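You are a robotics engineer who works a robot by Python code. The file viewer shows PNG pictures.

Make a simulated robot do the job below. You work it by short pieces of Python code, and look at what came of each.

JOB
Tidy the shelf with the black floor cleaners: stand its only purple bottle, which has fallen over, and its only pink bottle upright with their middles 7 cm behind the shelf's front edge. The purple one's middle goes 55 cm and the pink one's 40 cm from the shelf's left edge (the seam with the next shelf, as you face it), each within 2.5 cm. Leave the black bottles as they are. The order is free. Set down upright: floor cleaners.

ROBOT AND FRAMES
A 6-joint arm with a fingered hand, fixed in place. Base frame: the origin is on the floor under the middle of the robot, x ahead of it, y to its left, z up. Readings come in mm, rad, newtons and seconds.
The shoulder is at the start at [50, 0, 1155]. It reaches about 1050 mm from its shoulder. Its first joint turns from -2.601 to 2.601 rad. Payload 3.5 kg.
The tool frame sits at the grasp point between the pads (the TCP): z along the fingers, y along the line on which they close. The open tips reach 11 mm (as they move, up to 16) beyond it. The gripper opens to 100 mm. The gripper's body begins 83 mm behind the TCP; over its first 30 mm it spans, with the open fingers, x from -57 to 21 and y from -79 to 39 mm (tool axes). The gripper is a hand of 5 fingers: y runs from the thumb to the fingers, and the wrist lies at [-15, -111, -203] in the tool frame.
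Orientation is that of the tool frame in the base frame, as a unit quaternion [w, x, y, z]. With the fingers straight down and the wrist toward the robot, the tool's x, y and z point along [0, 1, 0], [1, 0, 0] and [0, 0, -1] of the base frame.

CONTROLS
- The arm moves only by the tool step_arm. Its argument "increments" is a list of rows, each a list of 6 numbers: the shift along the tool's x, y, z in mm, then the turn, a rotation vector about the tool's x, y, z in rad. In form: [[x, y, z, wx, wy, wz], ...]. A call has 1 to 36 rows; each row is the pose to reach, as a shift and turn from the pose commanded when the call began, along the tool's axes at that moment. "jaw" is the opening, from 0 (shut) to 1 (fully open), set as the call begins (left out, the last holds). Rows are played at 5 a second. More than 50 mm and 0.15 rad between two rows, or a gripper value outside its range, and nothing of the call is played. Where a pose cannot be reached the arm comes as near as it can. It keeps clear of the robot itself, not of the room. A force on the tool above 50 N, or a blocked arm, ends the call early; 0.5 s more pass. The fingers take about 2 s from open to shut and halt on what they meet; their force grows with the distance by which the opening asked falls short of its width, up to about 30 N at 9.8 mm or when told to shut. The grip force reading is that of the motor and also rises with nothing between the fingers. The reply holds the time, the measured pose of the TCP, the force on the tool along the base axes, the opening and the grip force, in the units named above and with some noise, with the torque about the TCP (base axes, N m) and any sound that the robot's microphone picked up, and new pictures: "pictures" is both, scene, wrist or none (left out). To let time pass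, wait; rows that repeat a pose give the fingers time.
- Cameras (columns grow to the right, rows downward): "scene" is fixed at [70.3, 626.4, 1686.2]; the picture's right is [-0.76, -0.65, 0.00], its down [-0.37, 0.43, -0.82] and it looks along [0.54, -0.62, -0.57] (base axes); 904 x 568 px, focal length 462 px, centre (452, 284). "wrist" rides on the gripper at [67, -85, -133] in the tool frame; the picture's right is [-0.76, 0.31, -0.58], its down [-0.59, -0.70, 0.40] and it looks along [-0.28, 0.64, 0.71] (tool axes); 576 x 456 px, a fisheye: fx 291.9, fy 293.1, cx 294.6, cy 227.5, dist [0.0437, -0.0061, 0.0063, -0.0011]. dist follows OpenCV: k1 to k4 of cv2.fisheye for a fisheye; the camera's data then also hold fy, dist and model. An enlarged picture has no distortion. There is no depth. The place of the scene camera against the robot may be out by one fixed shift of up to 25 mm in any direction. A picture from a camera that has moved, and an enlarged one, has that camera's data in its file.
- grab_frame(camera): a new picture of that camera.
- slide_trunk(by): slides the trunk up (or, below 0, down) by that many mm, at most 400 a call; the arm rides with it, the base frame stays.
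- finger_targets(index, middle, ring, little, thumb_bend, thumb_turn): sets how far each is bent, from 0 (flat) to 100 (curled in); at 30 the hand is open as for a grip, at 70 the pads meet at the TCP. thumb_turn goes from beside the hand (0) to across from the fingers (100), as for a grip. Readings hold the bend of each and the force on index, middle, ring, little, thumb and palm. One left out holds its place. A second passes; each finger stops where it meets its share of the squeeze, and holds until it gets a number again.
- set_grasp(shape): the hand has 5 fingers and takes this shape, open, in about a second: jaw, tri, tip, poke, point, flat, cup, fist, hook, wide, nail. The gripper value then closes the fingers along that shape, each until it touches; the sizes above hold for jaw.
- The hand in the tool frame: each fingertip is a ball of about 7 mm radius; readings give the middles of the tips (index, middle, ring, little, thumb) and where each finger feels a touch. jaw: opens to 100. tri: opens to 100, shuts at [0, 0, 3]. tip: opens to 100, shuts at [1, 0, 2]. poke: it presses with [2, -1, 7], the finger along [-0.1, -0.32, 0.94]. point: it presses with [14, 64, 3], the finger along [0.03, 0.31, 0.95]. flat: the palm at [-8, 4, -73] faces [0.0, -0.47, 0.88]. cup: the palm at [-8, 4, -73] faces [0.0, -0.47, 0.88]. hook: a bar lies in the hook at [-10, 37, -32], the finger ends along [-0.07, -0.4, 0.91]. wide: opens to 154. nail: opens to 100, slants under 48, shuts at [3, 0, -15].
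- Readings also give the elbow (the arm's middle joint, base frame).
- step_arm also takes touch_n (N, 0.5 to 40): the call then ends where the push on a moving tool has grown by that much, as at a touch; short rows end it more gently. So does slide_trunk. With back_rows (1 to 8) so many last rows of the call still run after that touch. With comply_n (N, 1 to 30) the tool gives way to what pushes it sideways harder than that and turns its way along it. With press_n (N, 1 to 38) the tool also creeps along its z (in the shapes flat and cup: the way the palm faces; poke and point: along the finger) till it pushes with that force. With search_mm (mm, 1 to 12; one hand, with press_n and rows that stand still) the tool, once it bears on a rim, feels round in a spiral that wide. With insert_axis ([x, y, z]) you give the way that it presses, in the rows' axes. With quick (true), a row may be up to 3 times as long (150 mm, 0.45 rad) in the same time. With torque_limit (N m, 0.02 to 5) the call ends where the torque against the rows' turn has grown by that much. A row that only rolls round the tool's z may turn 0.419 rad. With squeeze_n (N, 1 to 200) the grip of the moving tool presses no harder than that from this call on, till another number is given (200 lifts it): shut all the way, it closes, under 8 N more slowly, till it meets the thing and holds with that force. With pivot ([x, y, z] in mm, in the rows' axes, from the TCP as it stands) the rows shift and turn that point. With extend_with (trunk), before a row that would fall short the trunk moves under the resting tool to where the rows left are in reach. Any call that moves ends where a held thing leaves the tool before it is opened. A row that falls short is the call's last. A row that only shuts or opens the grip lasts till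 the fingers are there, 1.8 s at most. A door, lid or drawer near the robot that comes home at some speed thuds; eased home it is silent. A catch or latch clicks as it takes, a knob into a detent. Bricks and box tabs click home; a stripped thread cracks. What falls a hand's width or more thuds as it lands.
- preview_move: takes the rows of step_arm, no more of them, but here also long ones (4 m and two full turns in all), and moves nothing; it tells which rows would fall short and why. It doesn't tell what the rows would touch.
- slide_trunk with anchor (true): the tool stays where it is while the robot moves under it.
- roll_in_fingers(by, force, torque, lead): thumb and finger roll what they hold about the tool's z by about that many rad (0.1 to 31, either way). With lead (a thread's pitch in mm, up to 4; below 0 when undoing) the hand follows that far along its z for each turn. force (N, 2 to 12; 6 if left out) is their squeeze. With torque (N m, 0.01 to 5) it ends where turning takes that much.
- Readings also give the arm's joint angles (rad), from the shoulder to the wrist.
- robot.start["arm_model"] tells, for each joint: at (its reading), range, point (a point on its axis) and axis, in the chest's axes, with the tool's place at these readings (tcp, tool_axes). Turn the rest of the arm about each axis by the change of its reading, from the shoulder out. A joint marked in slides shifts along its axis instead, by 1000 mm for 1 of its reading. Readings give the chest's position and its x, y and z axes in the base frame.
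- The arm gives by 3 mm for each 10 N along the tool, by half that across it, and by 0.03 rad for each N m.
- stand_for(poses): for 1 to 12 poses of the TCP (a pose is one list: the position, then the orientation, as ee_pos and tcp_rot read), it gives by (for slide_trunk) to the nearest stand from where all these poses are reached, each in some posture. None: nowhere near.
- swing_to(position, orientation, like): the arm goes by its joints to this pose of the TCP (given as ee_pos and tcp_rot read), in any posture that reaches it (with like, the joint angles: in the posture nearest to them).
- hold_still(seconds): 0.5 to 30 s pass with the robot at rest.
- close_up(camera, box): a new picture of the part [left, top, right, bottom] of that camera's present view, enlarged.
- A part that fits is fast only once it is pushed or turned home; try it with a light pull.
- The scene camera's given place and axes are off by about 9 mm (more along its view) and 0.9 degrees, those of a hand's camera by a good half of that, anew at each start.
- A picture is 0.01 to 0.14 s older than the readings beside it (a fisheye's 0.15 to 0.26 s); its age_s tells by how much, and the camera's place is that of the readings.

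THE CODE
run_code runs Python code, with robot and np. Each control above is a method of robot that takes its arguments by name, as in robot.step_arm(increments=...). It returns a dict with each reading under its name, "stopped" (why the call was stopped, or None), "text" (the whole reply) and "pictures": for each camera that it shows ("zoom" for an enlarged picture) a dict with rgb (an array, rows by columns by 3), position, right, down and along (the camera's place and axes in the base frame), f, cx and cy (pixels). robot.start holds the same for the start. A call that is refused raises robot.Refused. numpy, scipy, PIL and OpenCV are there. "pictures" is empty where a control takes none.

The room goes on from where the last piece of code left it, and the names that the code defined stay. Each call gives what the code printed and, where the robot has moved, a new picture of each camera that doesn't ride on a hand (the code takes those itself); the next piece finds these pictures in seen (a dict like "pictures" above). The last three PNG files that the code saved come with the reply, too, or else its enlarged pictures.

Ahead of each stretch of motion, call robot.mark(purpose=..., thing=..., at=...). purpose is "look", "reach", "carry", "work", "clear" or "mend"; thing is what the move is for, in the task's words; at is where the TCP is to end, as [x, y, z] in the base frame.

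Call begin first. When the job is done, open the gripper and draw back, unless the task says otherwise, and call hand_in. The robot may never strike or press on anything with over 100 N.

Request:
begin()

```text
The code runs in /workdir/runs/start0.
clock: 0.0
ee_pos: [550.3, -497.8, 1385.5]
tcp_rot: [0.0, 0.707, 0.707, 0.001]
contact_force: [-0.5, 0.2, -0.8]
torque: [-0.03, 0.03, 0.01]
finger_gap: 100.1
finger_force: 0.1
shape: jaw
bend: [30.0, 30.0, 30.0, 30.0, 30.0, 98.0]
finger forces: [0.0, 0.0, 0.0, 0.0, 0.1, 0.0]
fingertips: [[5.8, 55.6, 0.3], [-10.6, 56.7, 3.9], [-27.9, 56.5, -0.3], [-42.0, 53.1, -21.4], [-0.1, -58.1, 3.3]]
joint angles: [0.92, 2.164, 0.0, 0.297, 0.504, -1.716, -0.73]
elbow: [393.1, -449.5, 1531.0]
trunk travel left (down, up): [-650.0, 60.0]
chest position: [-1.3, -0.8, 1154.4]
chest axes: [[1.0, -0.0002, 0.001], [0.0002, 1.0, 0.0005], [-0.001, -0.0005, 1.0]]
at 0 s; pictures: scene
```

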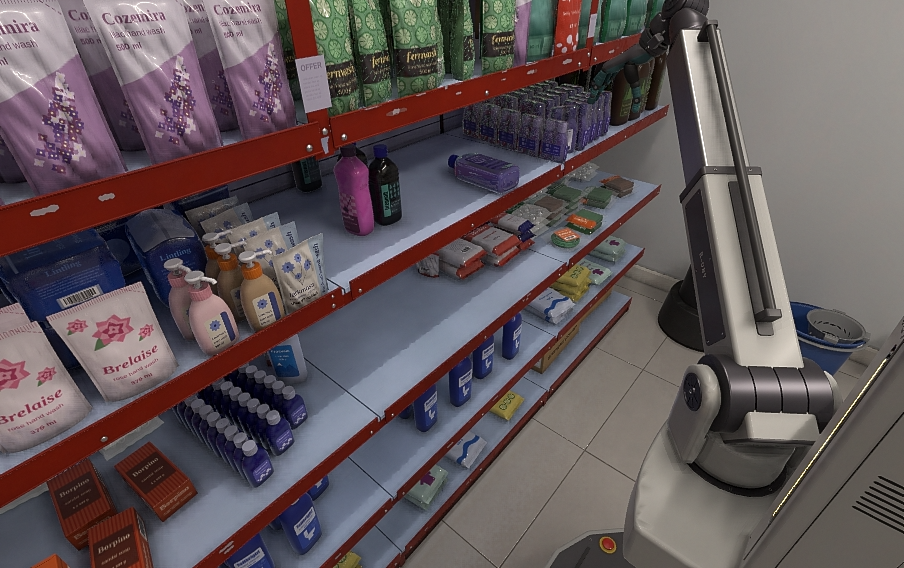

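```python
import json
from PIL import Image
s=robot.start
for k,v in s.items():
    if k!='pictures' and k!='text': print(k,v)
for k,v in s['pictures'].items():
    print(k,{a:b for a,b in v.items() if a!='rgb'})
z1=robot.close_up(camera='scene',box=[280,110,440,260])
z2=robot.close_up(camera='scene',box=[420,100,600,230])
w=robot.grab_frame(camera='wrist')
Image.fromarray(z1['pictures']['zoom']['rgb']).save('z1.png')
Image.fromarray(z2['pictures']['zoom']['rgb']).save('z2.png')
Image.fromarray(w['pictures']['wrist']['rgb']).save('w.png')
print({a:b for a,b in z1['pictures']['zoom'].items() if a!='rgb'}, z1['pictures']['zoom']['rgb'].shape)
print({a:b for a,b in w['pictures']['wrist'].items() if a!='rgb'})
```

```text
stopped None
clock 0.0
ee_pos [550.3, -497.8, 1385.5]
tcp_rot [0.0, 0.707, 0.707, 0.001]
contact_force [-0.5, 0.2, -0.8]
torque [-0.03, 0.03, 0.01]
finger_gap 100.1
finger_force 0.1
shape jaw
bend [30.0, 30.0, 30.0, 30.0, 30.0, 98.0]
finger forces [0.0, 0.0, 0.0, 0.0, 0.1, 0.0]
fingertips [[5.8, 55.6, 0.3], [-10.6, 56.7, 3.9], [-27.9, 56.5, -0.3], [-42.0, 53.1, -21.4], [-0.1, -58.1, 3.3]]
joint angles [0.92, 2.164, 0.0, 0.297, 0.504, -1.716, -0.73]
elbow [393.1, -449.5, 1531.0]
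trunk travel left (down, up) [-650.0, 60.0]
chest position [-1.3, -0.8, 1154.4]
chest axes [[1.0, -0.0002, 0.001], [0.0002, 1.0, 0.0005], [-0.001, -0.0005, 1.0]]
arm_model {'at': [0.91996, 2.16403, 0.0, 0.29706, 0.50475, -1.71531, -0.7299], 'range': [[-2.56563, 2.56563], [0.66323, 2.40855], [0.0, 0.0], [0.0, 0.33161], [-2.86234, 2.86234], [-2.00713, 2.00713], [-3.00197, 3.00197]], 'point': [[51.0, 0.5, -129.7], [51.1, 0.5, 0.3], [232.1, -236.8, 201.5], [391.6, -445.9, 378.7], [391.6, -445.9, 378.7], [441.8, -511.8, 434.5], [480.9, -511.9, 382.6]], 'axis': [[-0.001, -0.0005, -1.0], [-0.7956, -0.6058, 0.001], [0.0, 0.0, 0.0], [0.5028, -0.6594, 0.5589], [0.5028, -0.6594, 0.5589], [-0.533, -0.7455, -0.4001], [0.6009, -0.0007, -0.7993]], 'slides': [False, False, False, True, False, False, False], 'tcp': [552.8, -497.0, 231.5], 'tool_axes': [[0.0, 1.0, -0.0009], [1.0, 0.0, -0.0011], [-0.0011, -0.0009, -1.0]]}
scene {'position': array([  70.3,  626.4, 1686.2]), 'right': array([-0.758 , -0.6522,  0.    ]), 'down': array([-0.3697,  0.4297, -0.8238]), 'along': array([ 0.5373, -0.6245, -0.5668]), 'f': 462.2, 'cx': 452.0, 'cy': 284.0, 'age_s': 0.076}
wrist {'position': array([ 466.2, -432.1, 1518.7]), 'right': array([ 0.306 , -0.7566,  0.5779]), 'down': array([-0.7035, -0.5887, -0.3982]), 'along': array([ 0.6414, -0.2847, -0.7125]), 'f': 291.9, 'cx': 294.6, 'cy': 227.5, 'fy': 293.1, 'dist': array([ 0.0437, -0.0061,  0.0063, -0.0011]), 'model': 'fisheye', 'age_s': 0.202}
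{'position': array([  70.3,  626.4, 1686.2]), 'right': array([-0.758 , -0.6522,  0.    ]), 'down': array([-0.3697,  0.4297, -0.8238]), 'along': array([ 0.5373, -0.6245, -0.5668]), 'f': 1750.3, 'cx': 800.4, 'cy': 658.9, 'age_s': 0.076} (568, 904, 3)
{'position': array([ 466.2, -432.1, 1518.7]), 'right': array([ 0.306 , -0.7566,  0.5779]), 'down': array([-0.7035, -0.5887, -0.3982]), 'along': array([ 0.6414, -0.2847, -0.7125]), 'f': 291.9, 'cx': 294.6, 'cy': 227.5, 'fy': 293.1, 'dist': array([ 0.0437, -0.0061,  0.0063, -0.0011]), 'model': 'fisheye', 'age_s': 0.202}
at 0 s; pictures: z1.png, z2.png, w.png
```

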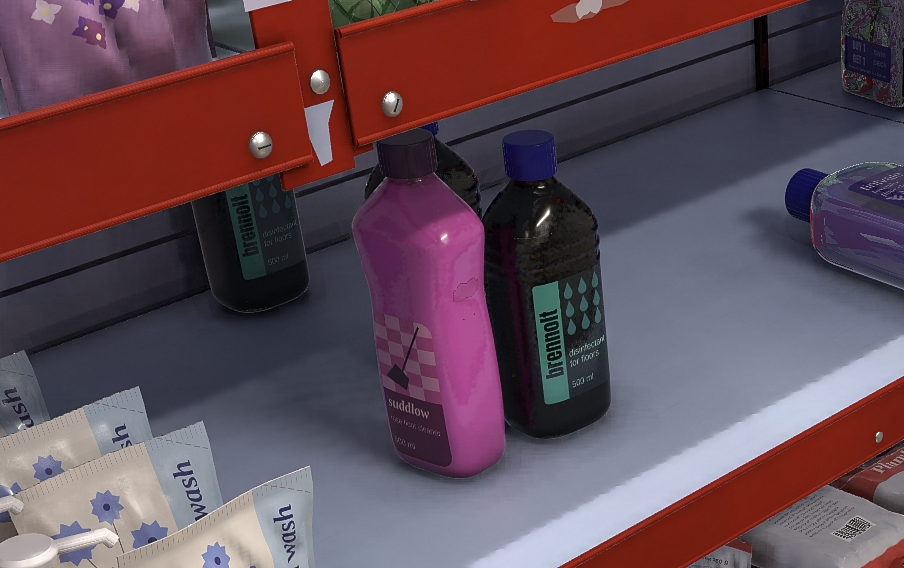

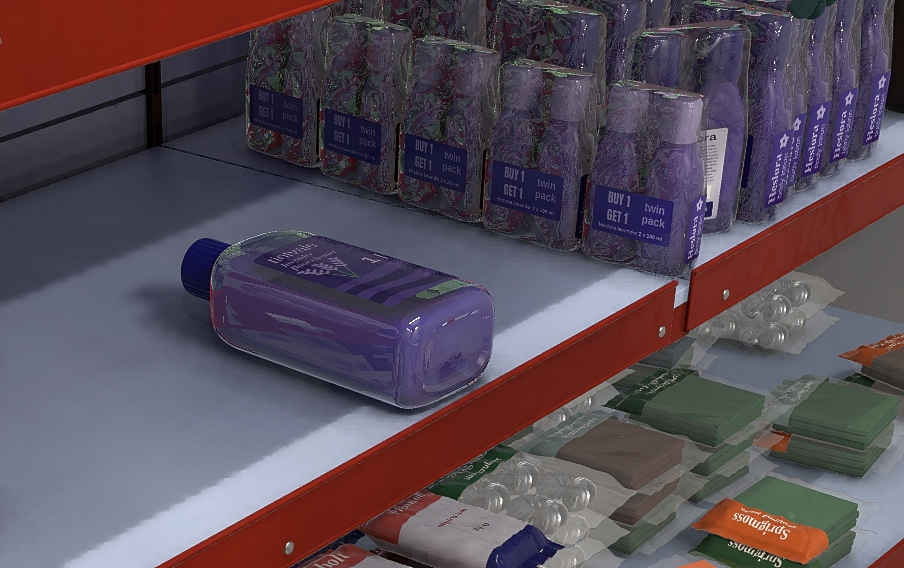

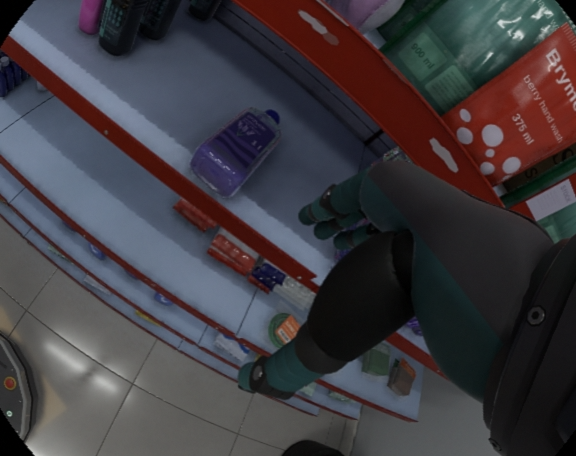

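```python
import cv2
def ray(c,u,v):
    if c.get('model')=='fisheye':
        K=np.array([[c['f'],0,c['cx']],[0,c['fy'],c['cy']],[0,0,1]])
        p=cv2.fisheye.undistortPoints(np.array([[[u,v]]],float),K,np.array(c['dist']))[0,0]
        x,y=p
    else:
        x=(u-c['cx'])/c['f']; y=(v-c['cy'])/c.get('fy',c['f'])
    d=np.array(c['right'])*x+np.array(c['down'])*y+np.array(c['along'])
    return np.array(c['position'],float),d/np.linalg.norm(d)
def proj(c,P):
    q=np.array(P,float)-c['position']
    x,y,z=q@c['right'],q@c['down'],q@c['along']
    if c.get('model')=='fisheye':
        r=np.hypot(x,y); th=np.arctan2(r,z); k=c['dist']
        td=th*(1+k[0]*th**2+k[1]*th**4+k[2]*th**6+k[3]*th**8)
        return np.array([c['cx']+c['f']*td*x/r,c['cy']+c['fy']*td*y/r])
    return np.array([c['cx']+c['f']*x/z,c['cy']+c.get('fy',c['f'])*y/z])
def tri(*obs):
    A=np.zeros((3,3));b=np.zeros(3);R=[]
    for c,u,v in obs:
        o,d=ray(c,u,v);M=np.eye(3)-np.outer(d,d);A+=M;b+=M@o;R.append((o,M))
    P=np.linalg.solve(A,b)
    return P.round(1),[round(float(np.linalg.norm(M@(P-o))),1) for o,M in R]
def onp(c,u,v,ax,val):
    o,d=ray(c,u,v);return (o+d*(val-o[ax])/d[ax]).round(1)
def zoom(cam,box,name):
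    z=robot.close_up(camera=cam,box=box)['pictures']['zoom']
    Image.fromarray(z['rgb']).save(name+'.png');return z
S0=s['pictures']['scene'];W0=w['pictures']['wrist'];Z1=z1['pictures']['zoom'];Z2=z2['pictures']['zoom']
WA=zoom('wrist',[170,90,330,216],'wa')
WB=zoom('wrist',[40,0,230,150],'wb')
WC=zoom('wrist',[230,190,390,316],'wc')
print(WA['rgb'].shape,{a:b for a,b in WA.items() if a!='rgb'})
```

```text
(576, 576, 3) {'position': array([ 466.2, -432.1, 1518.7]), 'right': array([ 0.306 , -0.7566,  0.5779]), 'down': array([-0.7035, -0.5887, -0.3982]), 'along': array([ 0.6414, -0.2847, -0.7125]), 'f': 937.6, 'cx': 453.9, 'cy': 555.9, 'age_s': 0.202}
at 0 s; pictures: wa.png, wb.png, wc.png
```

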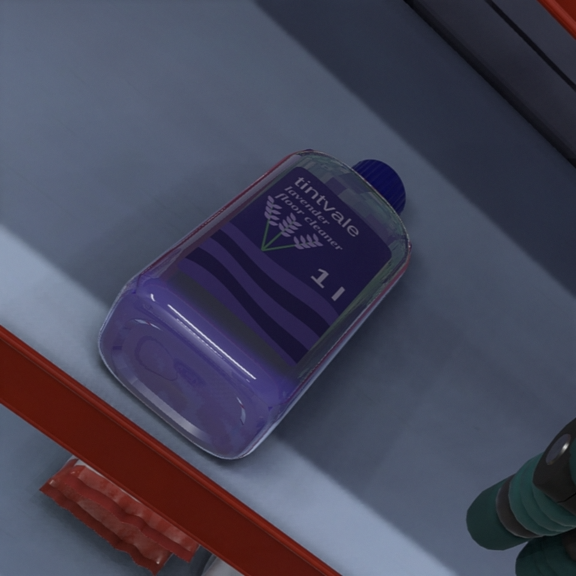

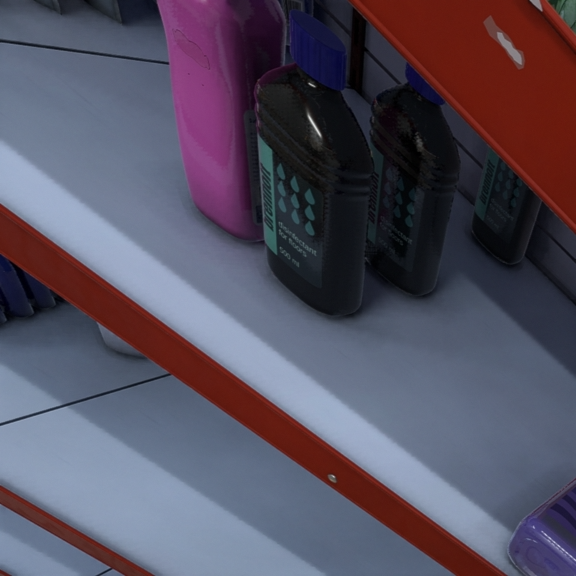

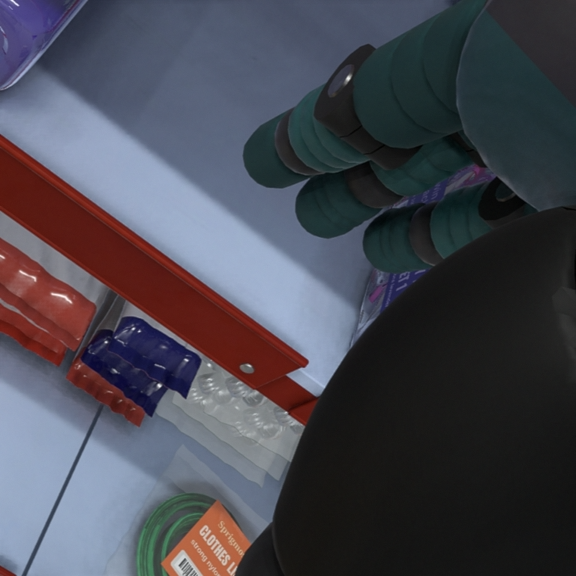

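```python
WD=zoom('wrist',[0,0,120,110],'wd')
Z3=zoom('scene',[290,240,410,330],'z3')
Z4=zoom('scene',[540,20,700,170],'z4')
print('mid screw',tri((Z2,289,548),(WB,333,478)))
print('right screw',tri((Z2,662,331),(WC,247,368)))
print('right top corner',tri((Z2,676,282),(WC,307,362)))
print('black cap',tri((Z1,529,139),(WB,321,27)))
print('purple cap',tri((Z2,200,265),(WA,380,185)))
```

```text
mid screw (array([ 733. , -228.2, 1127.4]), [1.4, 1.4])
right screw (array([ 713.3, -621.7, 1153.1]), [1.0, 1.0])
right top corner (array([ 713. , -632.4, 1185.8]), [0.8, 0.8])
black cap (array([ 897.3,  -80.1, 1330.6]), [6.7, 6.7])
purple cap (array([ 971.6, -427.2, 1187.1]), [6.1, 6.1])
at 0 s; pictures: wd.png, z3.png, z4.png
```

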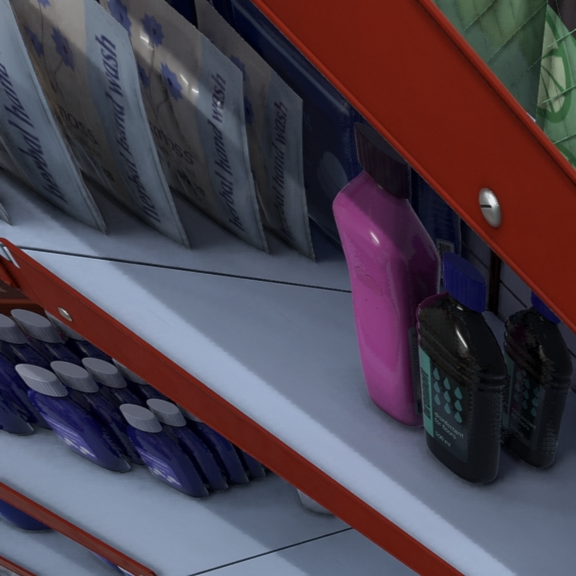

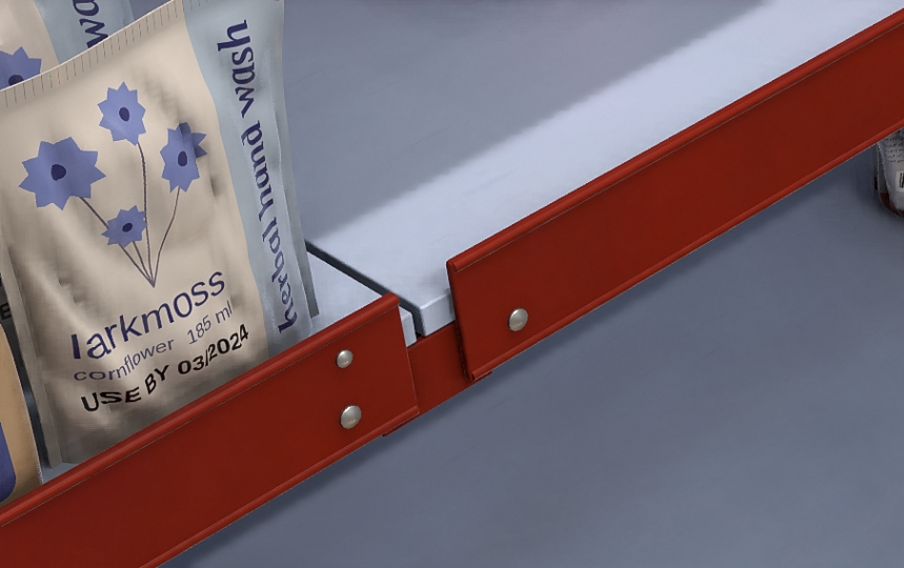

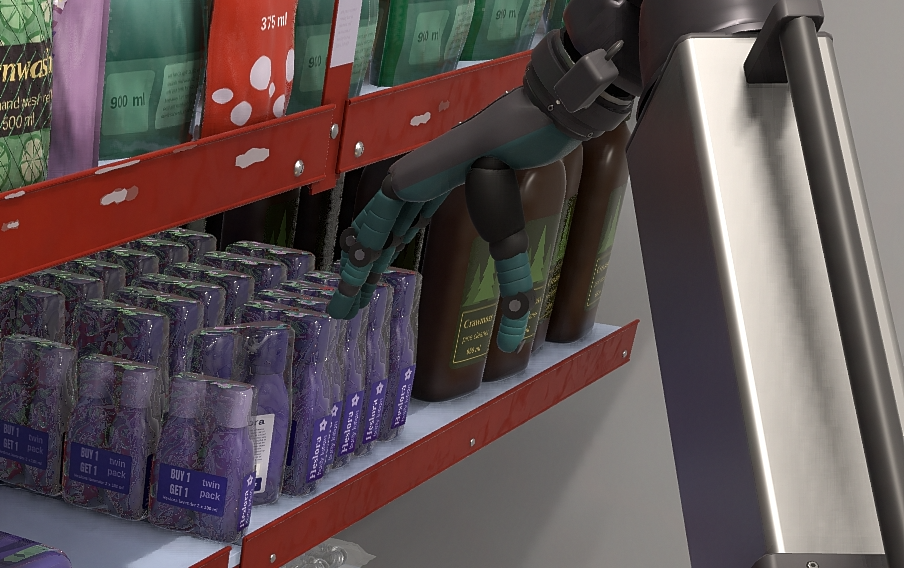

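```python
from scipy.spatial.transform import Rotation as Rot
def Rq(q): return Rot.from_quat([q[1],q[2],q[3],q[0]]).as_matrix()
def qR(R):
    q=Rot.from_matrix(R).as_quat(); return [q[3],q[0],q[1],q[2]]
R0=Rq(s['tcp_rot']);p0=np.array(s['ee_pos'])
for t in s['fingertips']:
    P=p0+R0@np.array(t); print(P.round(1),proj(Z4,P).round(1),proj(WC,P).round(1),proj(W0,P).round(1))
print('left screw',tri((Z3,517,319),(WD,65,314)))
print('left top corner',tri((Z3,450,262),(WD,3,240)))
print('upper left screw',tri((Z1,392,103),(WD,490,207)))
print('pink cap',tri((Z1,405,138),(WD,382,135)))
Z5=zoom('scene',[580,60,650,125],'z5')
Z6=zoom('scene',[290,100,400,170],'z6')
WE=zoom('wrist',[200,0,480,200],'we')
```

```text
[ 605.9 -492.  1385.3] [305.2 348. ] [284.1 145.3] [310.4 213.1]
[ 607.  -508.4 1381.7] [314.5 348.5] [332.7 196.2] [324.6 228.1]
[ 606.8 -525.7 1385.8] [328.  337.1] [404.7 237.1] [345.3 240. ]
[ 603.4 -539.8 1406.9] [347.8 301.2] [526.1 251.7] [379.1 244. ]
[ 492.2 -497.9 1382.1] [473. 382.] [ 70.5 756.8] [251.9 378.8]
left screw (array([ 740.9,  144.4, 1114.9]), [2.2, 2.2])
left top corner (array([ 743.5,  165.1, 1146.6]), [3.3, 3.3])
upper left screw (array([ 975.6,  -37.4, 1349.2]), [4.6, 4.6])
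pink cap (array([ 911.2,    3.3, 1349.6]), [5.8, 5.8])
at 0 s; pictures: z5.png, z6.png, we.png
```

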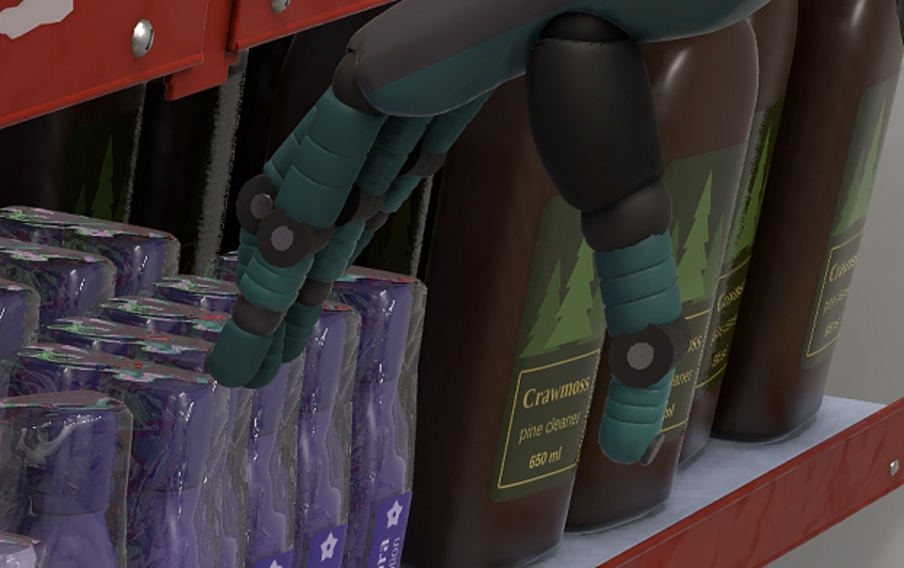

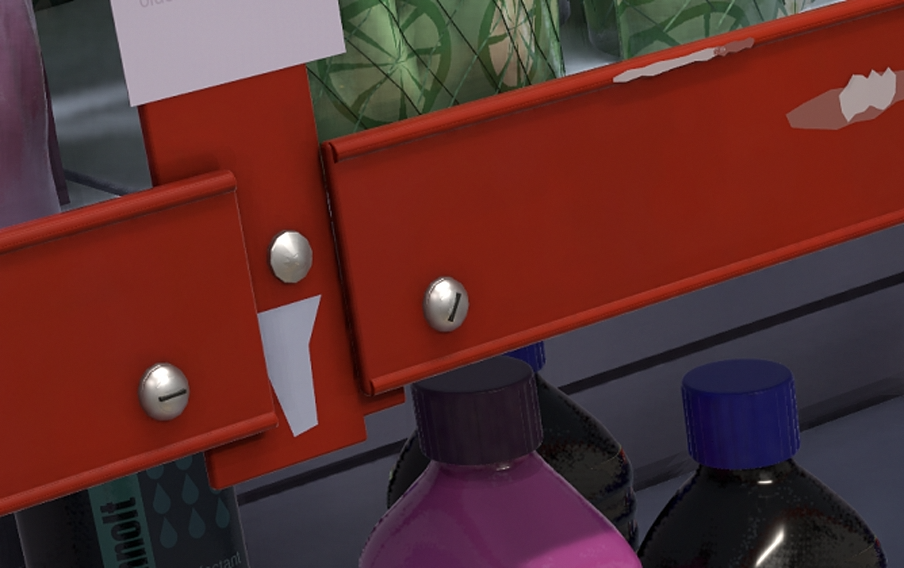

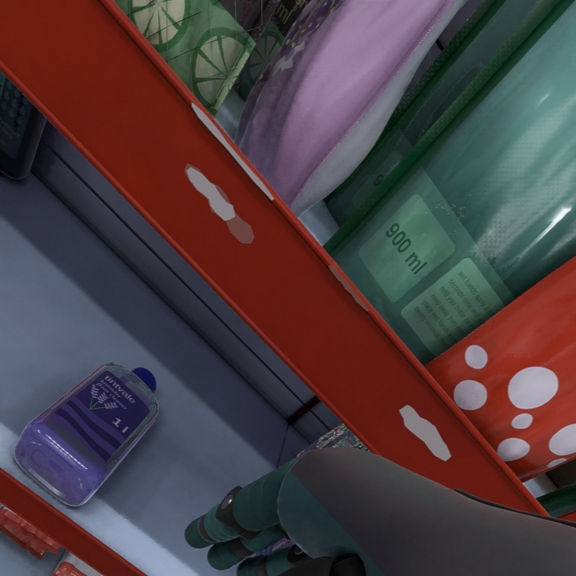

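```python
WF=zoom('wrist',[0,20,50,70],'wf')
WG=zoom('wrist',[215,345,295,410],'wg')
Z7=zoom('scene',[520,140,600,200],'z7')
```

```text
at 0 s; pictures: wf.png, wg.png, z7.png
```

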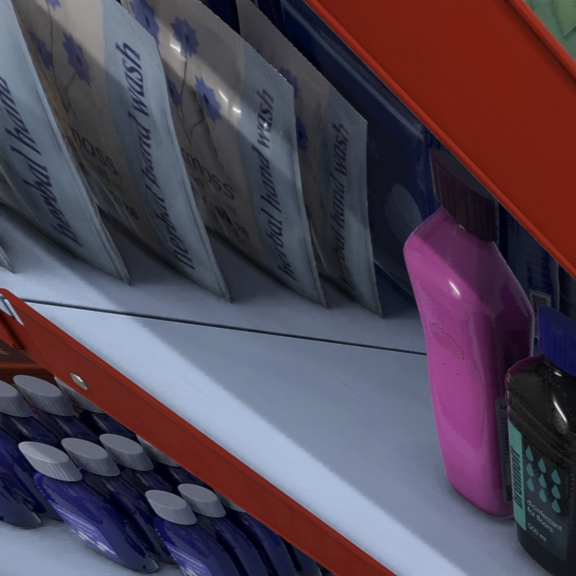

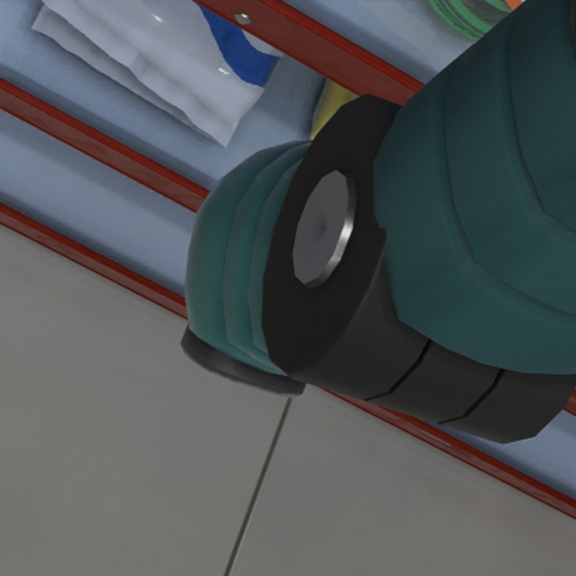

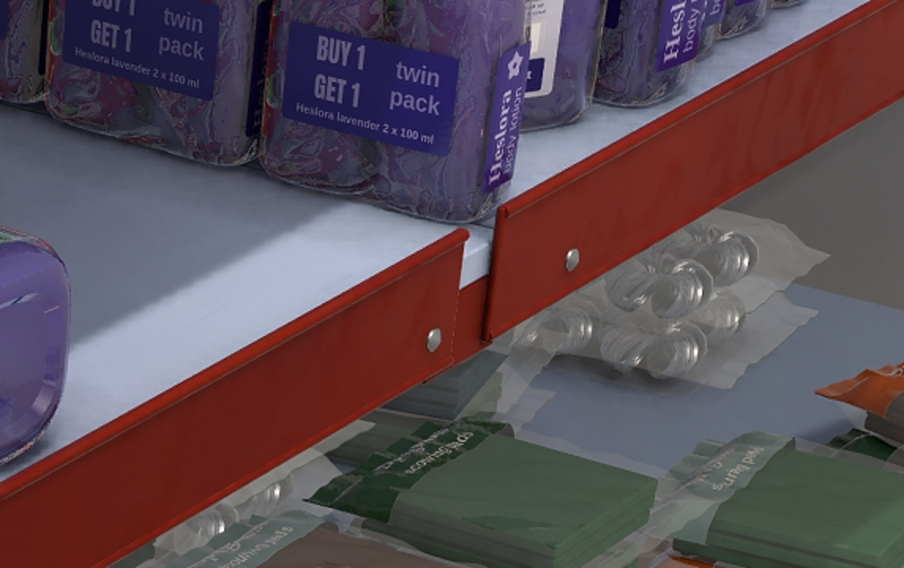

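```python
WH=zoom('wrist',[330,90,560,260],'wh')
Z8=zoom('scene',[440,40,610,130],'z8')
WI=zoom('wrist',[60,0,180,70],'wi')
```

```text
at 0 s; pictures: wh.png, z8.png, wi.png
```

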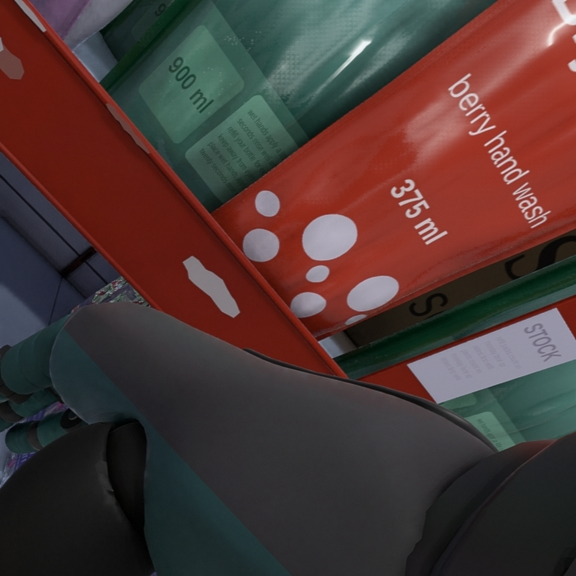

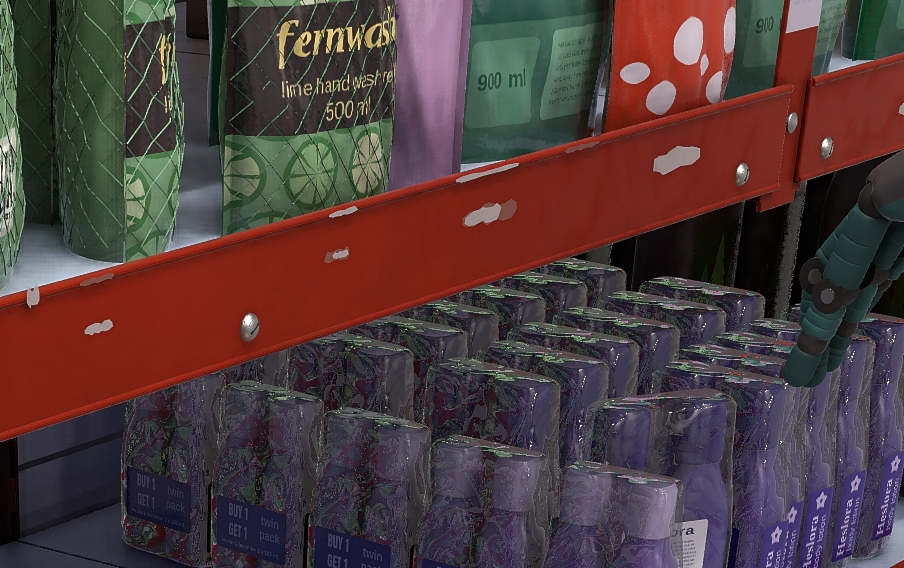

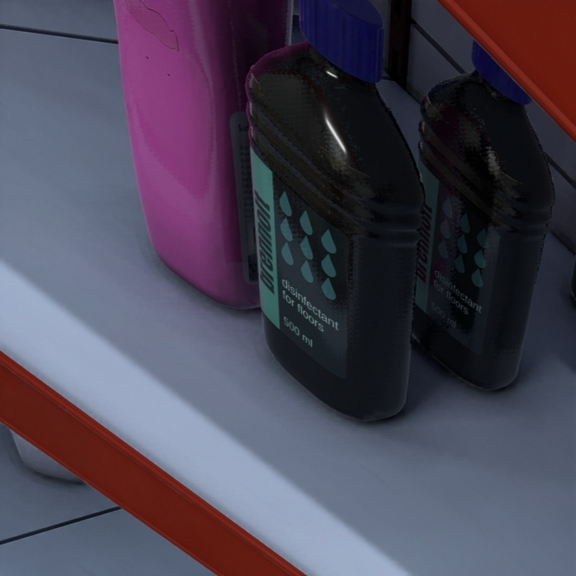

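```python
from scipy.optimize import least_squares
def corr(c,x,kind):
    c=dict(c)
    if kind=='s':
        R=Rot.from_rotvec(x[3:6]).as_matrix(); c['position']=np.array(c['position'])+x[:3]
    else:
        B=np.array([c['right'],c['down'],c['along']]).T
        R=Rot.from_rotvec(B@x[3:6]).as_matrix(); c['position']=np.array(c['position'])+B@x[:3]
    for k in('right','down','along'): c[k]=R@np.array(c[k])
    return c
def kind(c): return 's' if abs(c['position'][1]-626.4)<1 else 'w'
OBS={
'A':[(Z3,517,319),(WD,65,314),(WF,80,380)],
'B':[(Z2,289,548),(Z1,880,437),(WB,333,478)],
'C':[(Z7,433,339),(WC,247,368)],
'D':[(Z7,467,233),(WC,307,362)],
'E':[(Z3,450,260),(WF,3,292)],
'F':[(Z8,249,326),(WD,490,207)],
'FL':[(Z6,446,303)],
'FR':[(Z8,741,175)],
'G':[(Z8,677,159),(WH,211,286),(WE,425,433)],
'H':[(Z8,483,214),(WE,211,194)],
'I1':[(Z8,635,72),(WH,267,203)],
'I2':[(Z8,660,97),(WH,261,245)],
'I3':[(Z8,688,39),(WH,329,238)],
'K':[(Z6,738,376),(WB,321,27)],
'BR':[(Z2,160,146),(WE,289,425)],
}
KNOWN=[(p0+R0@np.array(s['fingertips'][0]),[(Z5,233,364,1.5),(WC,272,157,1.5)]),
       (p0+R0@np.array(s['fingertips'][1]),[(WC,325,208,1.5)]),
       (p0+R0@np.array(s['fingertips'][2]),[(WC,392,243,1.5)]),
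       (p0+R0@np.array(s['fingertips'][4]),[(Z5,628,438,1.5)])]
def miss(c,u,v,P):
    o,d=ray(c,u,v); q=P-o; e=q-d*(q@d); return e,np.linalg.norm(q)
def solve(extra=None):
    names=list(OBS)
    init=[]
    for n in names:
        if len({tuple(np.round(o[0]['position'])) for o in OBS[n]})>1: init+=list(tri(*OBS[n])[0])
        else: init+=list(onp(*OBS[n][0],0,720))
    def res(x):
        xs,xw=x[:6],x[6:12]; P={n:x[12+3*i:15+3*i] for i,n in enumerate(names)}
        r=list(xs[:3]/14)+list(xs[3:]/0.009)+list(xw[:3]/3)+list(xw[3:]/0.005)
        cc=lambda c: corr(c,xs,'s') if kind(c)=='s' else corr(c,xw,'w')
        for n in names:
            for c,u,v in OBS[n]:
                e,L=miss(cc(c),u,v,P[n]); r+=list(e/(0.4+0.0006*L))
        for Pk,ob in KNOWN:
            for c,u,v,sg in ob:
                e,L=miss(cc(c),u,v,Pk); r+=list(e/sg)
        r+=[(P['A'][2]-P['B'][2])/.5,(P['C'][2]-P['B'][2])/.5,(P['D'][2]-P['E'][2])/1,(P['FL'][2]-P['F'][2])/.5,(P['FR'][2]-P['F'][2])/.5]
        r+=list(((P['A']+P['C'])/2-P['B'])[:2]/.7)+list(((P['FL']+P['FR'])/2-P['F'])[:2]/.7)
        r+=list(((P['A']-P['C'])-(P['FL']-P['FR']))[:2]/1.)+[(P['F'][1]-P['B'][1])/1.5]
        if extra: r+=extra(P,cc)
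        return np.array(r)
    sol=least_squares(res,np.r_[np.zeros(12),init],x_scale=np.r_[[1]*3,[.001]*3,[1]*3,[.001]*3,np.ones(len(init))])
    x=sol.x
    print('cost',sol.cost,len(sol.fun),'scene',x[:3].round(1),np.degrees(x[3:6]).round(2),'wrist',x[6:9].round(1),np.degrees(x[9:12]).round(2))
    P={n:x[12+3*i:15+3*i] for i,n in enumerate(names)}
    cov=np.linalg.inv(sol.jac.T@sol.jac); sd=np.sqrt(np.diag(cov))
    for i,n in enumerate(names): print(n,P[n].round(1),sd[12+3*i:15+3*i].round(1))
    return x[:6],x[6:12],P
XS,XW,PP=solve()
def C(c): return corr(c,XS,'s') if kind(c)=='s' else corr(c,XW,'w')
```

```text
cost 305.89752840083685 132 scene [ 32.2 -25.7 -13.1] [ 1.03 -0.1  -0.28] wrist [ 3.3 -0.3  1. ] [ 0.44 -0.52  0.49]
A [ 743.3  153.3 1122.1] [3.6 5.8 3.3]
B [ 740.6 -228.  1122.5] [2.7 2.6 3.2]
C [ 735.7 -627.  1123.7] [2.6 2.3 3.2]
D [ 738.6 -647.3 1154.8] [2.8 2.6 3.2]
E [ 743.3  168.  1155. ] [3.7 5.9 3.1]
F [ 719.2 -236.8 1437.6] [2.4 2.5 1.3]
FL [ 721.3  150.9 1437.8] [3.5 5.8 1.4]
FR [ 714.1 -628.2 1437.6] [2.3 2.3 1.4]
G [ 716.6 -569.5 1450.8] [3.  2.1 1.4]
H [ 720.6 -404.3 1451.8] [2.5 1.4 1.4]
I1 [ 738.6 -558.6 1487.3] [3.2 2.1 1.5]
I2 [ 731.3 -572.4 1475.9] [3.2 2.3 1.4]
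I3 [ 728.3 -587.2 1498.3] [3.3 2.5 1.5]
K [ 899.1  -76.5 1329.4] [4.  4.  2.2]
BR [1250.5 -686.5 1138.3] [8.1 4.4 4.7]
at 0 s; pictures: none, as the robot has not moved
```

```python
print(np.array(Z1['rgb']).shape)
# red-edge extraction
def redmask(c):
    a=c['rgb'].astype(float); return (a[...,0]>1.9*a[...,1])&(a[...,0]>1.9*a[...,2])&(a[...,0]>35)
def edge_pts(c,p,q,n=8,half=7):
    a=cv2.GaussianBlur(c['rgb'].astype(np.float32),(0,0),0.8)
    f=(a[...,0]-a[...,2])/(a[...,0]+a[...,2]+5)
    p=np.array(p,float);q=np.array(q,float);t=(q-p)/np.linalg.norm(q-p);nn=np.array([-t[1],t[0]])
    out=[]
    for k in np.linspace(0,1,n):
        ss=np.arange(-half,half+.01,.25); pts=p+(q-p)*k+ss[:,None]*nn
        v=cv2.remap(f,pts[:,0].astype(np.float32)[None],pts[:,1].astype(np.float32)[None],cv2.INTER_LINEAR,borderMode=cv2.BORDER_REPLICATE)[0]
        g=np.abs(np.gradient(v)); i=g.argmax(); wv=np.clip(g-0.5*g.max(),0,None); wv[np.abs(np.arange(len(g))-i)>8]=0
        out.append((pts*wv[:,None]).sum(0)/wv.sum())
    return np.array(out)
LINES={
'top':[(Z3,(470,248),(890,15)),(Z2,(170,562),(660,287)),(Z1,(575,560),(895,380)),(WB,(8,210),(490,565)),(WC,(8,141),(295,352)),(WF,(25,305),(385,568)),(WA,(8,331),(325,565))],
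'bot':[(Z3,(510,363),(860,160)),(Z2,(345,562),(640,365)),(WB,(8,262),(430,566)),(WC,(8,218),(240,378))],
'ubot':[(Z6,(420,378),(890,228)),(Z8,(10,438),(740,203)),(WE,(8,72),(365,445)),(WD,(262,10),(568,312))],
}
LP={k:[(c,edge_pts(c,p,q,5)) for c,p,q in v] for k,v in LINES.items()}
for k,v in LP.items():
    for c,e in v:
        d=e-e.mean(0); u,sv,vt=np.linalg.svd(d); print(k,e[[0,-1]].round(1).tolist(),(d@vt[1]).round(1))
```

```text
(568, 904, 3)
top [[470.1, 248.1], [890.3, 15.5]] [ 0. -0.  0. -0.  0.]
top [[168.9, 560.0], [660.4, 287.7]] [ 0.1 -0.  -0.1  0.   0. ]
top [[574.2, 558.5], [895.4, 380.7]] [-0. -0.  0.  0. -0.]
top [[8.0, 210.0], [490.8, 563.9]] [ 0. -0. -0.  0.  0.]
top [[8.2, 140.7], [295.4, 351.4]] [-0.  -0.   0.1  0.  -0. ]
top [[25.5, 304.3], [385.2, 567.8]] [ 0.1 -0.1 -0.  -0.   0.1]
top [[7.8, 331.2], [325.5, 564.3]] [ 0.1 -0.2 -0.1  0.   0. ]
bot [[507.6, 358.9], [856.8, 154.4]] [ 0.3 -0.2 -0.2 -0.1  0.2]
bot [[344.0, 560.5], [637.5, 361.2]] [-1.7 -1.8  4.3  3.3 -4.2]
bot [[8.9, 260.8], [433.9, 560.5]] [ 1.  -0.7 -0.7 -0.3  0.8]
bot [[9.3, 216.1], [243.7, 372.6]] [ 1.6  0.  -1.9 -3.   3.1]
ubot [[420.2, 378.6], [889.5, 226.5]] [ 0.5 -0.9  0.4  0.1 -0.1]
ubot [[9.7, 437.0], [739.1, 200.2]] [ 0.3 -0.3 -0.1 -0.1  0.2]
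ubot [[4.9, 75.0], [364.9, 445.1]] [ 0.1 -0.2 -0.  -0.   0.1]
ubot [[260.1, 11.9], [564.8, 315.2]] [ 0.8  0.1 -1.  -1.4  1.5]
at 0 s; pictures: none, as the robot has not moved
```

```python
def solve(verbose=True):
    names=list(OBS)
    init=[]
    for n in names:
        if len({tuple(np.round(o[0]['position'])) for o in OBS[n]})>1: init+=list(tri(*OBS[n])[0])
        else: init+=list(onp(*OBS[n][0],0,720))
    lab=[]
    def res(x):
        lab.clear()
        xs,xw=x[:6],x[6:12]; yaw=x[12]; L={'top':x[13:15],'ubot':x[15:17]}
        P={n:x[17+3*i:20+3*i] for i,n in enumerate(names)}
        r=[]
        def add(l,v):
            v=list(np.atleast_1d(v)); r.extend(v); lab.extend([l]*len(v))
        add('ps',xs[:3]/14);add('rs',xs[3:]/0.009);add('pw',xw[:3]/3);add('rw',xw[3:]/0.005)
        cache={}
        def cc(c):
            if id(c) not in cache: cache[id(c)]=corr(c,xs,'s') if kind(c)=='s' else corr(c,xw,'w')
            return cache[id(c)]
        for n in names:
            for c,u,v in OBS[n]:
                e,Ln=miss(cc(c),u,v,P[n]); add(n,e/(0.4+0.0006*Ln))
        for Pk,ob in KNOWN:
            for c,u,v,sg in ob:
                e,Ln=miss(cc(c),u,v,Pk); add('tip',e/sg)
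        t=np.array([-np.sin(yaw),np.cos(yaw),0]); nn=np.array([np.cos(yaw),np.sin(yaw),0])
        for k in L:
            Q=np.array([L[k][0],0,L[k][1]])
            for c,e in LP[k]:
                for u,v in e[[0,-1]]:
                    o,d=ray(cc(c),u,v); m=np.cross(d,t); m/=np.linalg.norm(m); add(k,(Q-o)@m/0.7)
        add('h',[(P['A'][2]-P['B'][2])/1.5,(P['C'][2]-P['B'][2])/1.5,(P['D'][2]-P['E'][2])/1])
        add('n',[(P['A']-P['B'])@nn/.7,(P['C']-P['B'])@nn/.7,(P['FL']-P['F'])@nn/.7,(P['FR']-P['F'])@nn/.7,(P['G']-P['F'])@nn/2,(P['H']-P['F'])@nn/2])
        return np.array(r)
    x0=np.r_[np.zeros(13),740,1155,720,1420,init]
    sol=least_squares(res,x0,x_scale=np.r_[[1]*3,[.001]*3,[1]*3,[.001]*4,np.ones(4+len(init))])
    x=sol.x; r=res(x)
    print('cost',sol.cost,len(sol.fun),'scene',x[:3].round(1),np.degrees(x[3:6]).round(2),'wrist',x[6:9].round(1),np.degrees(x[9:12]).round(2))
    print('yaw',np.degrees(x[12]),'top',x[13:15],'ubot',x[15:17])
    print([(l,round(v,1)) for l,v in zip(lab,r) if abs(v)>2])
    P={n:x[17+3*i:20+3*i] for i,n in enumerate(names)}
    cov=np.linalg.inv(sol.jac.T@sol.jac); sd=np.sqrt(np.diag(cov))
    for i,n in enumerate(names): print(n,P[n].round(1),sd[17+3*i:20+3*i].round(1))
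    return x[:6],x[6:12],P
XS,XW,PP=solve()
```

```text
cost 11.584270703764425 151 scene [ 8.4 -6.2 -9.8] [ 0.98 -0.14  0.41] wrist [ 2.1 -2.2 -3.8] [-0.03 -0.01  0.05]
yaw 0.10594615560752263 top [ 748.8907023  1142.46212313] ubot [ 490.04558319 1513.97799844]
[]
A [ 746.6  159.3 1108.4] [3.7 5.7 3.5]
B [ 747.  -216.1 1108.5] [2.8 2.7 3.4]
C [ 747.8 -646.6 1108.3] [2.7 2.7 3.5]
D [ 749.8 -661.5 1141. ] [2.9 2.9 3.3]
E [ 748.1  179.5 1140.9] [3.7 5.9 3.3]
F [ 724.3 -230.7 1435.1] [2.4 2.6 1.4]
FL [ 723.6  159.4 1434.6] [3.5 5.8 1.7]
FR [ 725.1 -645.1 1434.5] [2.5 4.2 1.9]
G [ 724.5 -573.6 1452.2] [2.6 1.9 1.4]
H [ 724.6 -401.8 1452.1] [2.4 1.5 1.4]
I1 [ 745.1 -560.5 1490. ] [3.1 2.1 1.5]
I2 [ 738.3 -575.4 1478.3] [3.2 2.2 1.5]
I3 [ 734.8 -590.1 1501.7] [3.3 2.5 1.5]
K [ 908.1  -68.4 1322.3] [4.  4.  2.3]
BR [1289.  -704.7 1122.2] [8.5 4.7 5. ]
at 0 s; pictures: none, as the robot has not moved
```

```python
def T(*obs): return tri(*[(C(c),u,v) for c,u,v in obs])
def O(c,u,v,ax,val): return onp(C(c),u,v,ax,val)
for z in (1120,1125,1130,1135):
    print(z,'seam scene',O(Z3,420,308,2,z),O(Z3,312,247,2,z),'wrist',O(WF,30,302,2,z),O(WF,420,353,2,z))
    print('   right seam',O(Z2,165,148,2,z),O(Z2,390,199,2,z),O(Z7,480,224,2,z))
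    print('   black base',O(Z1,560,436,2,z),O(WI,365,420,2,z),' purple', O(Z2,410,408,2,z),O(WA,103,352,2,z),O(WA,232,459,2,z))
for x in (724,735,747):
    print(x,'upper strip bottom',O(Z6,420,378,0,x),O(Z8,740,200,0,x),O(WE,365,445,0,x),'top',O(Z6,330,142,0,x), 'post bottom',O(Z6,365,441,0,x))
print('pink cap',T((Z6,474,373),(WF,468,165)),T((Z1,405,138),(WD,384,137)))
print('purple label 1l',T((Z2,372,259),(WA,322,277)))
print('purple tintvale t',T((Z2,268,258),(WA,299,181)))
Z9=zoom('scene',[440,140,530,200],'z9')
WJ=zoom('wrist',[185,100,290,205],'wj')
Z10=zoom('scene',[320,135,420,245],'z10')
```

```text
1120 seam scene [ 761.7  185.7 1120. ] [ 818.2  187.1 1120. ] wrist [ 769.1  205.7 1120. ] [1037.3  203.6 1120. ]
   right seam [1290.9 -712.4 1120. ] [1054.2 -727.8 1120. ] [ 775.6 -721.8 1120. ]
   black base [ 899.9  -62.5 1120. ] [ 904.   -88.7 1120. ]  purple [ 795.  -401.8 1120. ] [ 791.6 -370.8 1120. ] [ 786.1 -453.7 1120. ]
1125 seam scene [ 755.6  189.6 1125. ] [ 811.6  191.  1125. ] wrist [ 765.4  197.8 1125. ] [1030.2  195.8 1125. ]
   right seam [1280.  -700.4 1125. ] [1045.4 -715.7 1125. ] [ 769.3 -709.8 1125. ]
   black base [ 892.5  -56.3 1125. ] [ 898.6  -92.9 1125. ]  purple [ 788.5 -392.6 1125. ] [ 787.5 -371.5 1125. ] [ 782.2 -453.5 1125. ]
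1130 seam scene [ 749.5  193.5 1130. ] [ 804.9  194.9 1130. ] wrist [ 761.6  189.9 1130. ] [1023.1  187.9 1130. ]
   right seam [1269.1 -688.4 1130. ] [1036.7 -703.6 1130. ] [ 763.1 -697.7 1130. ]
   black base [ 885.1  -50.2 1130. ] [ 893.1  -97.2 1130. ]  purple [ 782.1 -383.5 1130. ] [ 783.5 -372.3 1130. ] [ 778.2 -453.2 1130. ]
1135 seam scene [ 743.3  197.4 1135. ] [ 798.3  198.8 1135. ] wrist [ 757.9  182.  1135. ] [1016.  180. 1135.]
   right seam [1258.2 -676.5 1135. ] [1027.9 -691.4 1135. ] [ 756.8 -685.6 1135. ]
   black base [ 877.8  -44.  1135. ] [ 887.7 -101.4 1135. ]  purple [ 775.6 -374.3 1135. ] [ 779.5 -373.  1135. ] [ 774.2 -452.9 1135. ]
724 upper strip bottom [ 724.   168.3 1421.2] [ 724.  -645.5 1422.7] [ 724.  -558.8 1422.8] top [ 724.   180.8 1471.4] post bottom [ 724.   184.  1412.3]
735 upper strip bottom [ 735.   160.6 1416.9] [ 735.  -667.1 1418.4] [ 735.  -564.2 1418.5] top [ 735.   173.3 1467.9] post bottom [ 735.   176.5 1407.8]
747 upper strip bottom [ 747.   152.2 1412.1] [ 747.  -690.6 1413.7] [ 747.  -570.1 1413.8] top [ 747.   165.2 1464.1] post bottom [ 747.   168.4 1402.9]
pink cap (array([ 921.1,   13.3, 1343.1]), [2.8, 2.8]) (array([ 920.5,   14.2, 1342. ]), [2.5, 2.5])
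purple label 1l (array([ 853.6, -433. , 1198.9]), [0.2, 0.2])
purple tintvale t (array([ 908.6, -393. , 1196.5]), [1.9, 1.9])
at 0 s; pictures: z9.png, wj.png, z10.png
```

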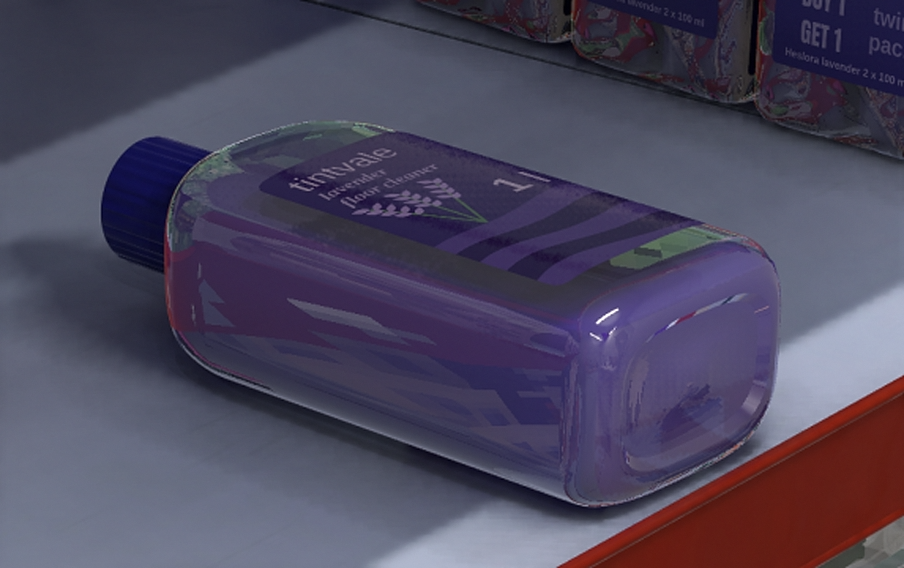

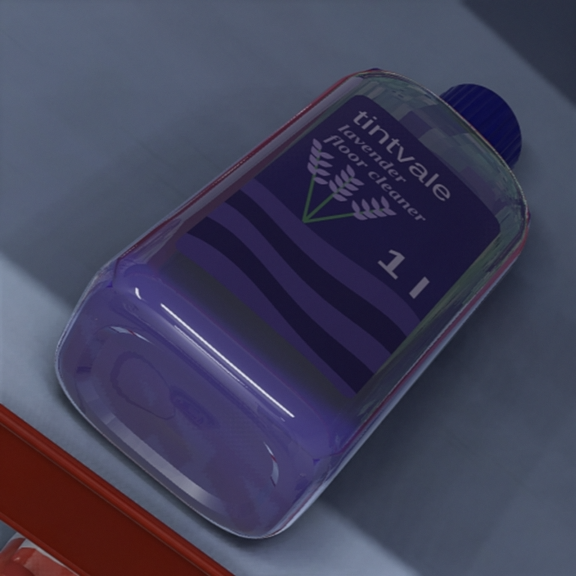

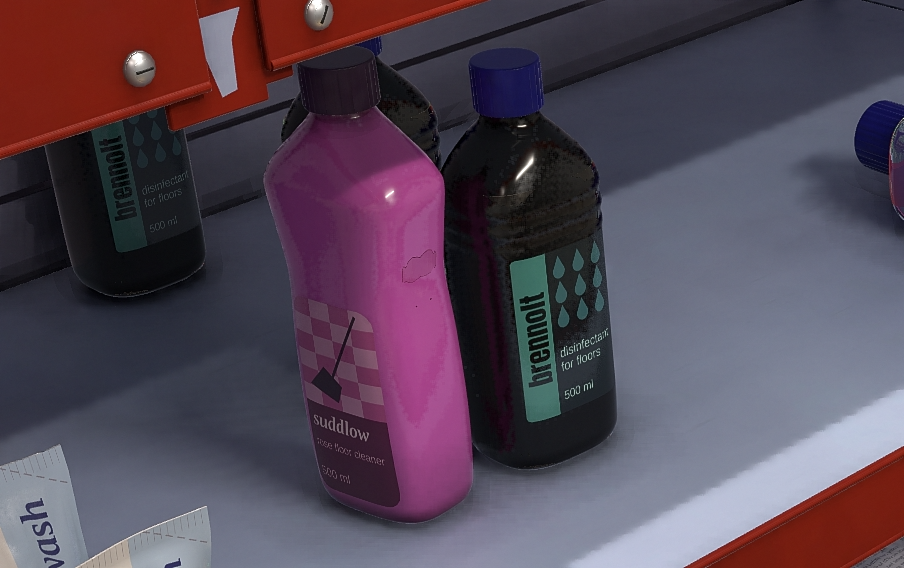

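```python
ZS=1127.5
def sring(a,b,n,N=48):
    t=np.linspace(0,2*np.pi,N,endpoint=False);c,s_=np.cos(t),np.sin(t)
    return np.c_[a*np.sign(c)*np.abs(c)**(2/n),b*np.sign(s_)*np.abs(s_)**(2/n)]
def projN(c,P):
    q=np.asarray(P,float)-c['position'];x,y,z=q@c['right'],q@c['down'],q@c['along']
    if c.get('model')=='fisheye':
        r=np.hypot(x,y); th=np.arctan2(r,z); k=c['dist']
        td=th*(1+k[0]*th**2+k[1]*th**4+k[2]*th**6+k[3]*th**8)
        return np.c_[c['cx']+c['f']*td*x/r,c['cy']+c['fy']*td*y/r]
    return np.c_[c['cx']+c['f']*x/z,c['cy']+c.get('fy',c['f'])*y/z]
from scipy.spatial import ConvexHull
def hulld(uv,pts):
    h=ConvexHull(uv); return (np.asarray(pts,float)@h.equations[:,:2].T+h.equations[:,2]).max(1)
def purple_local(W,Tk,n,L1,L2,L3,rc,fil):
    body=[]
    for h,k in [(0,fil),(fil*.3,fil*.3),(fil,0),(L1,0)]:
        r=sring(W/2-k,Tk/2-k,n); body.append(np.c_[r,np.full(len(r),h)])
    for f in (.25,.5,.75,1):
        g=1-np.sqrt(1-(f*.98)**2) if False else f**2
        r=sring(W/2+(rc-3-W/2)*g,Tk/2+(rc-3-Tk/2)*g,n+(2-n)*f); body.append(np.c_[r,np.full(len(r),L1+(L2-L1)*f)])
    cap=[np.c_[sring(rc,rc,2),np.full(48,h)] for h in (L2,L3)]
    return body,cap
def purple_world(x):
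    bx,by,yaw,W,Tk,n,L1,L2,L3,rc,fil,zc=x
    a=np.array([np.cos(yaw),np.sin(yaw),0]);wv=np.array([-np.sin(yaw),np.cos(yaw),0]);B=np.array([wv,[0,0,1],a])
    o=np.array([bx,by,zc]); b,c=purple_local(W,Tk,n,L1,L2,L3,rc,fil)
    return [r@B+o for r in b],[r@B+o for r in c]
sil={'Z9':(Z9,[(165,250),(168,320),(185,352),(220,378),(300,408),(450,460),(570,499),(605,506),(660,493),(735,450),(768,405),(780,330),(777,272),(760,243),(725,226),(560,177),(400,130),(320,121),(250,135),(200,162),(172,195)],
 [(101,200),(108,170),(130,145),(160,137),(103,228),(116,250),(150,264),(190,146)]),
'WJ':(WJ,[(54,360),(62,388),(100,430),(160,482),(220,524),(255,538),(285,530),(320,490),(400,392),(470,310),(520,248),(531,215),(515,175),(380,69),(350,75),(300,113),(200,192),(100,270),(78,305)],
 [(445,92),(465,84),(490,90),(510,108),(521,135),(518,158)])}
def r_(x):
    b,c=purple_world(x);b=np.vstack(b);c=np.vstack(c);r=[]
    for cam,pb,pc in sil.values():
        r+=list(hulld(projN(C(cam),b),pb)/2)+list(hulld(projN(C(cam),c),pc)/2)
    r+=[(x[11]-x[4]/2-ZS)/1.5,(x[8]-x[7]-24)/2,(x[10]-8)/3]
    return np.array(r)
sol=least_squares(r_,[775,-415,0,95,70,4,160,195,220,18,8,1163],x_scale=[1,1,.01,1,1,.1,1,1,1,1,1,1])
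XP=sol.x;print(sol.cost,dict(zip('bx by yaw W T n L1 L2 L3 rc fil zc'.split(),XP.round(3))))
def overlay(cam,rings,name,corrected=True,col=(255,255,0)):
    im=np.ascontiguousarray(cam['rgb']).copy()
    for r in rings: cv2.polylines(im,[projN(C(cam) if corrected else cam,r).round().astype(np.int32)],True,col,1)
    Image.fromarray(im).save(name+'.png')
b,c=purple_world(XP);overlay(Z9,b+c,'o1');overlay(WJ,b+c,'o2')
```

```text
35.96294817289826 {'bx': np.float64(770.105), 'by': np.float64(-411.983), 'yaw': np.float64(-0.065), 'W': np.float64(91.43), 'T': np.float64(69.654), 'n': np.float64(4.615), 'L1': np.float64(162.649), 'L2': np.float64(202.802), 'L3': np.float64(229.896), 'rc': np.float64(19.452), 'fil': np.float64(8.781), 'zc': np.float64(1162.63)}
at 0 s; pictures: o1.png, o2.png
```

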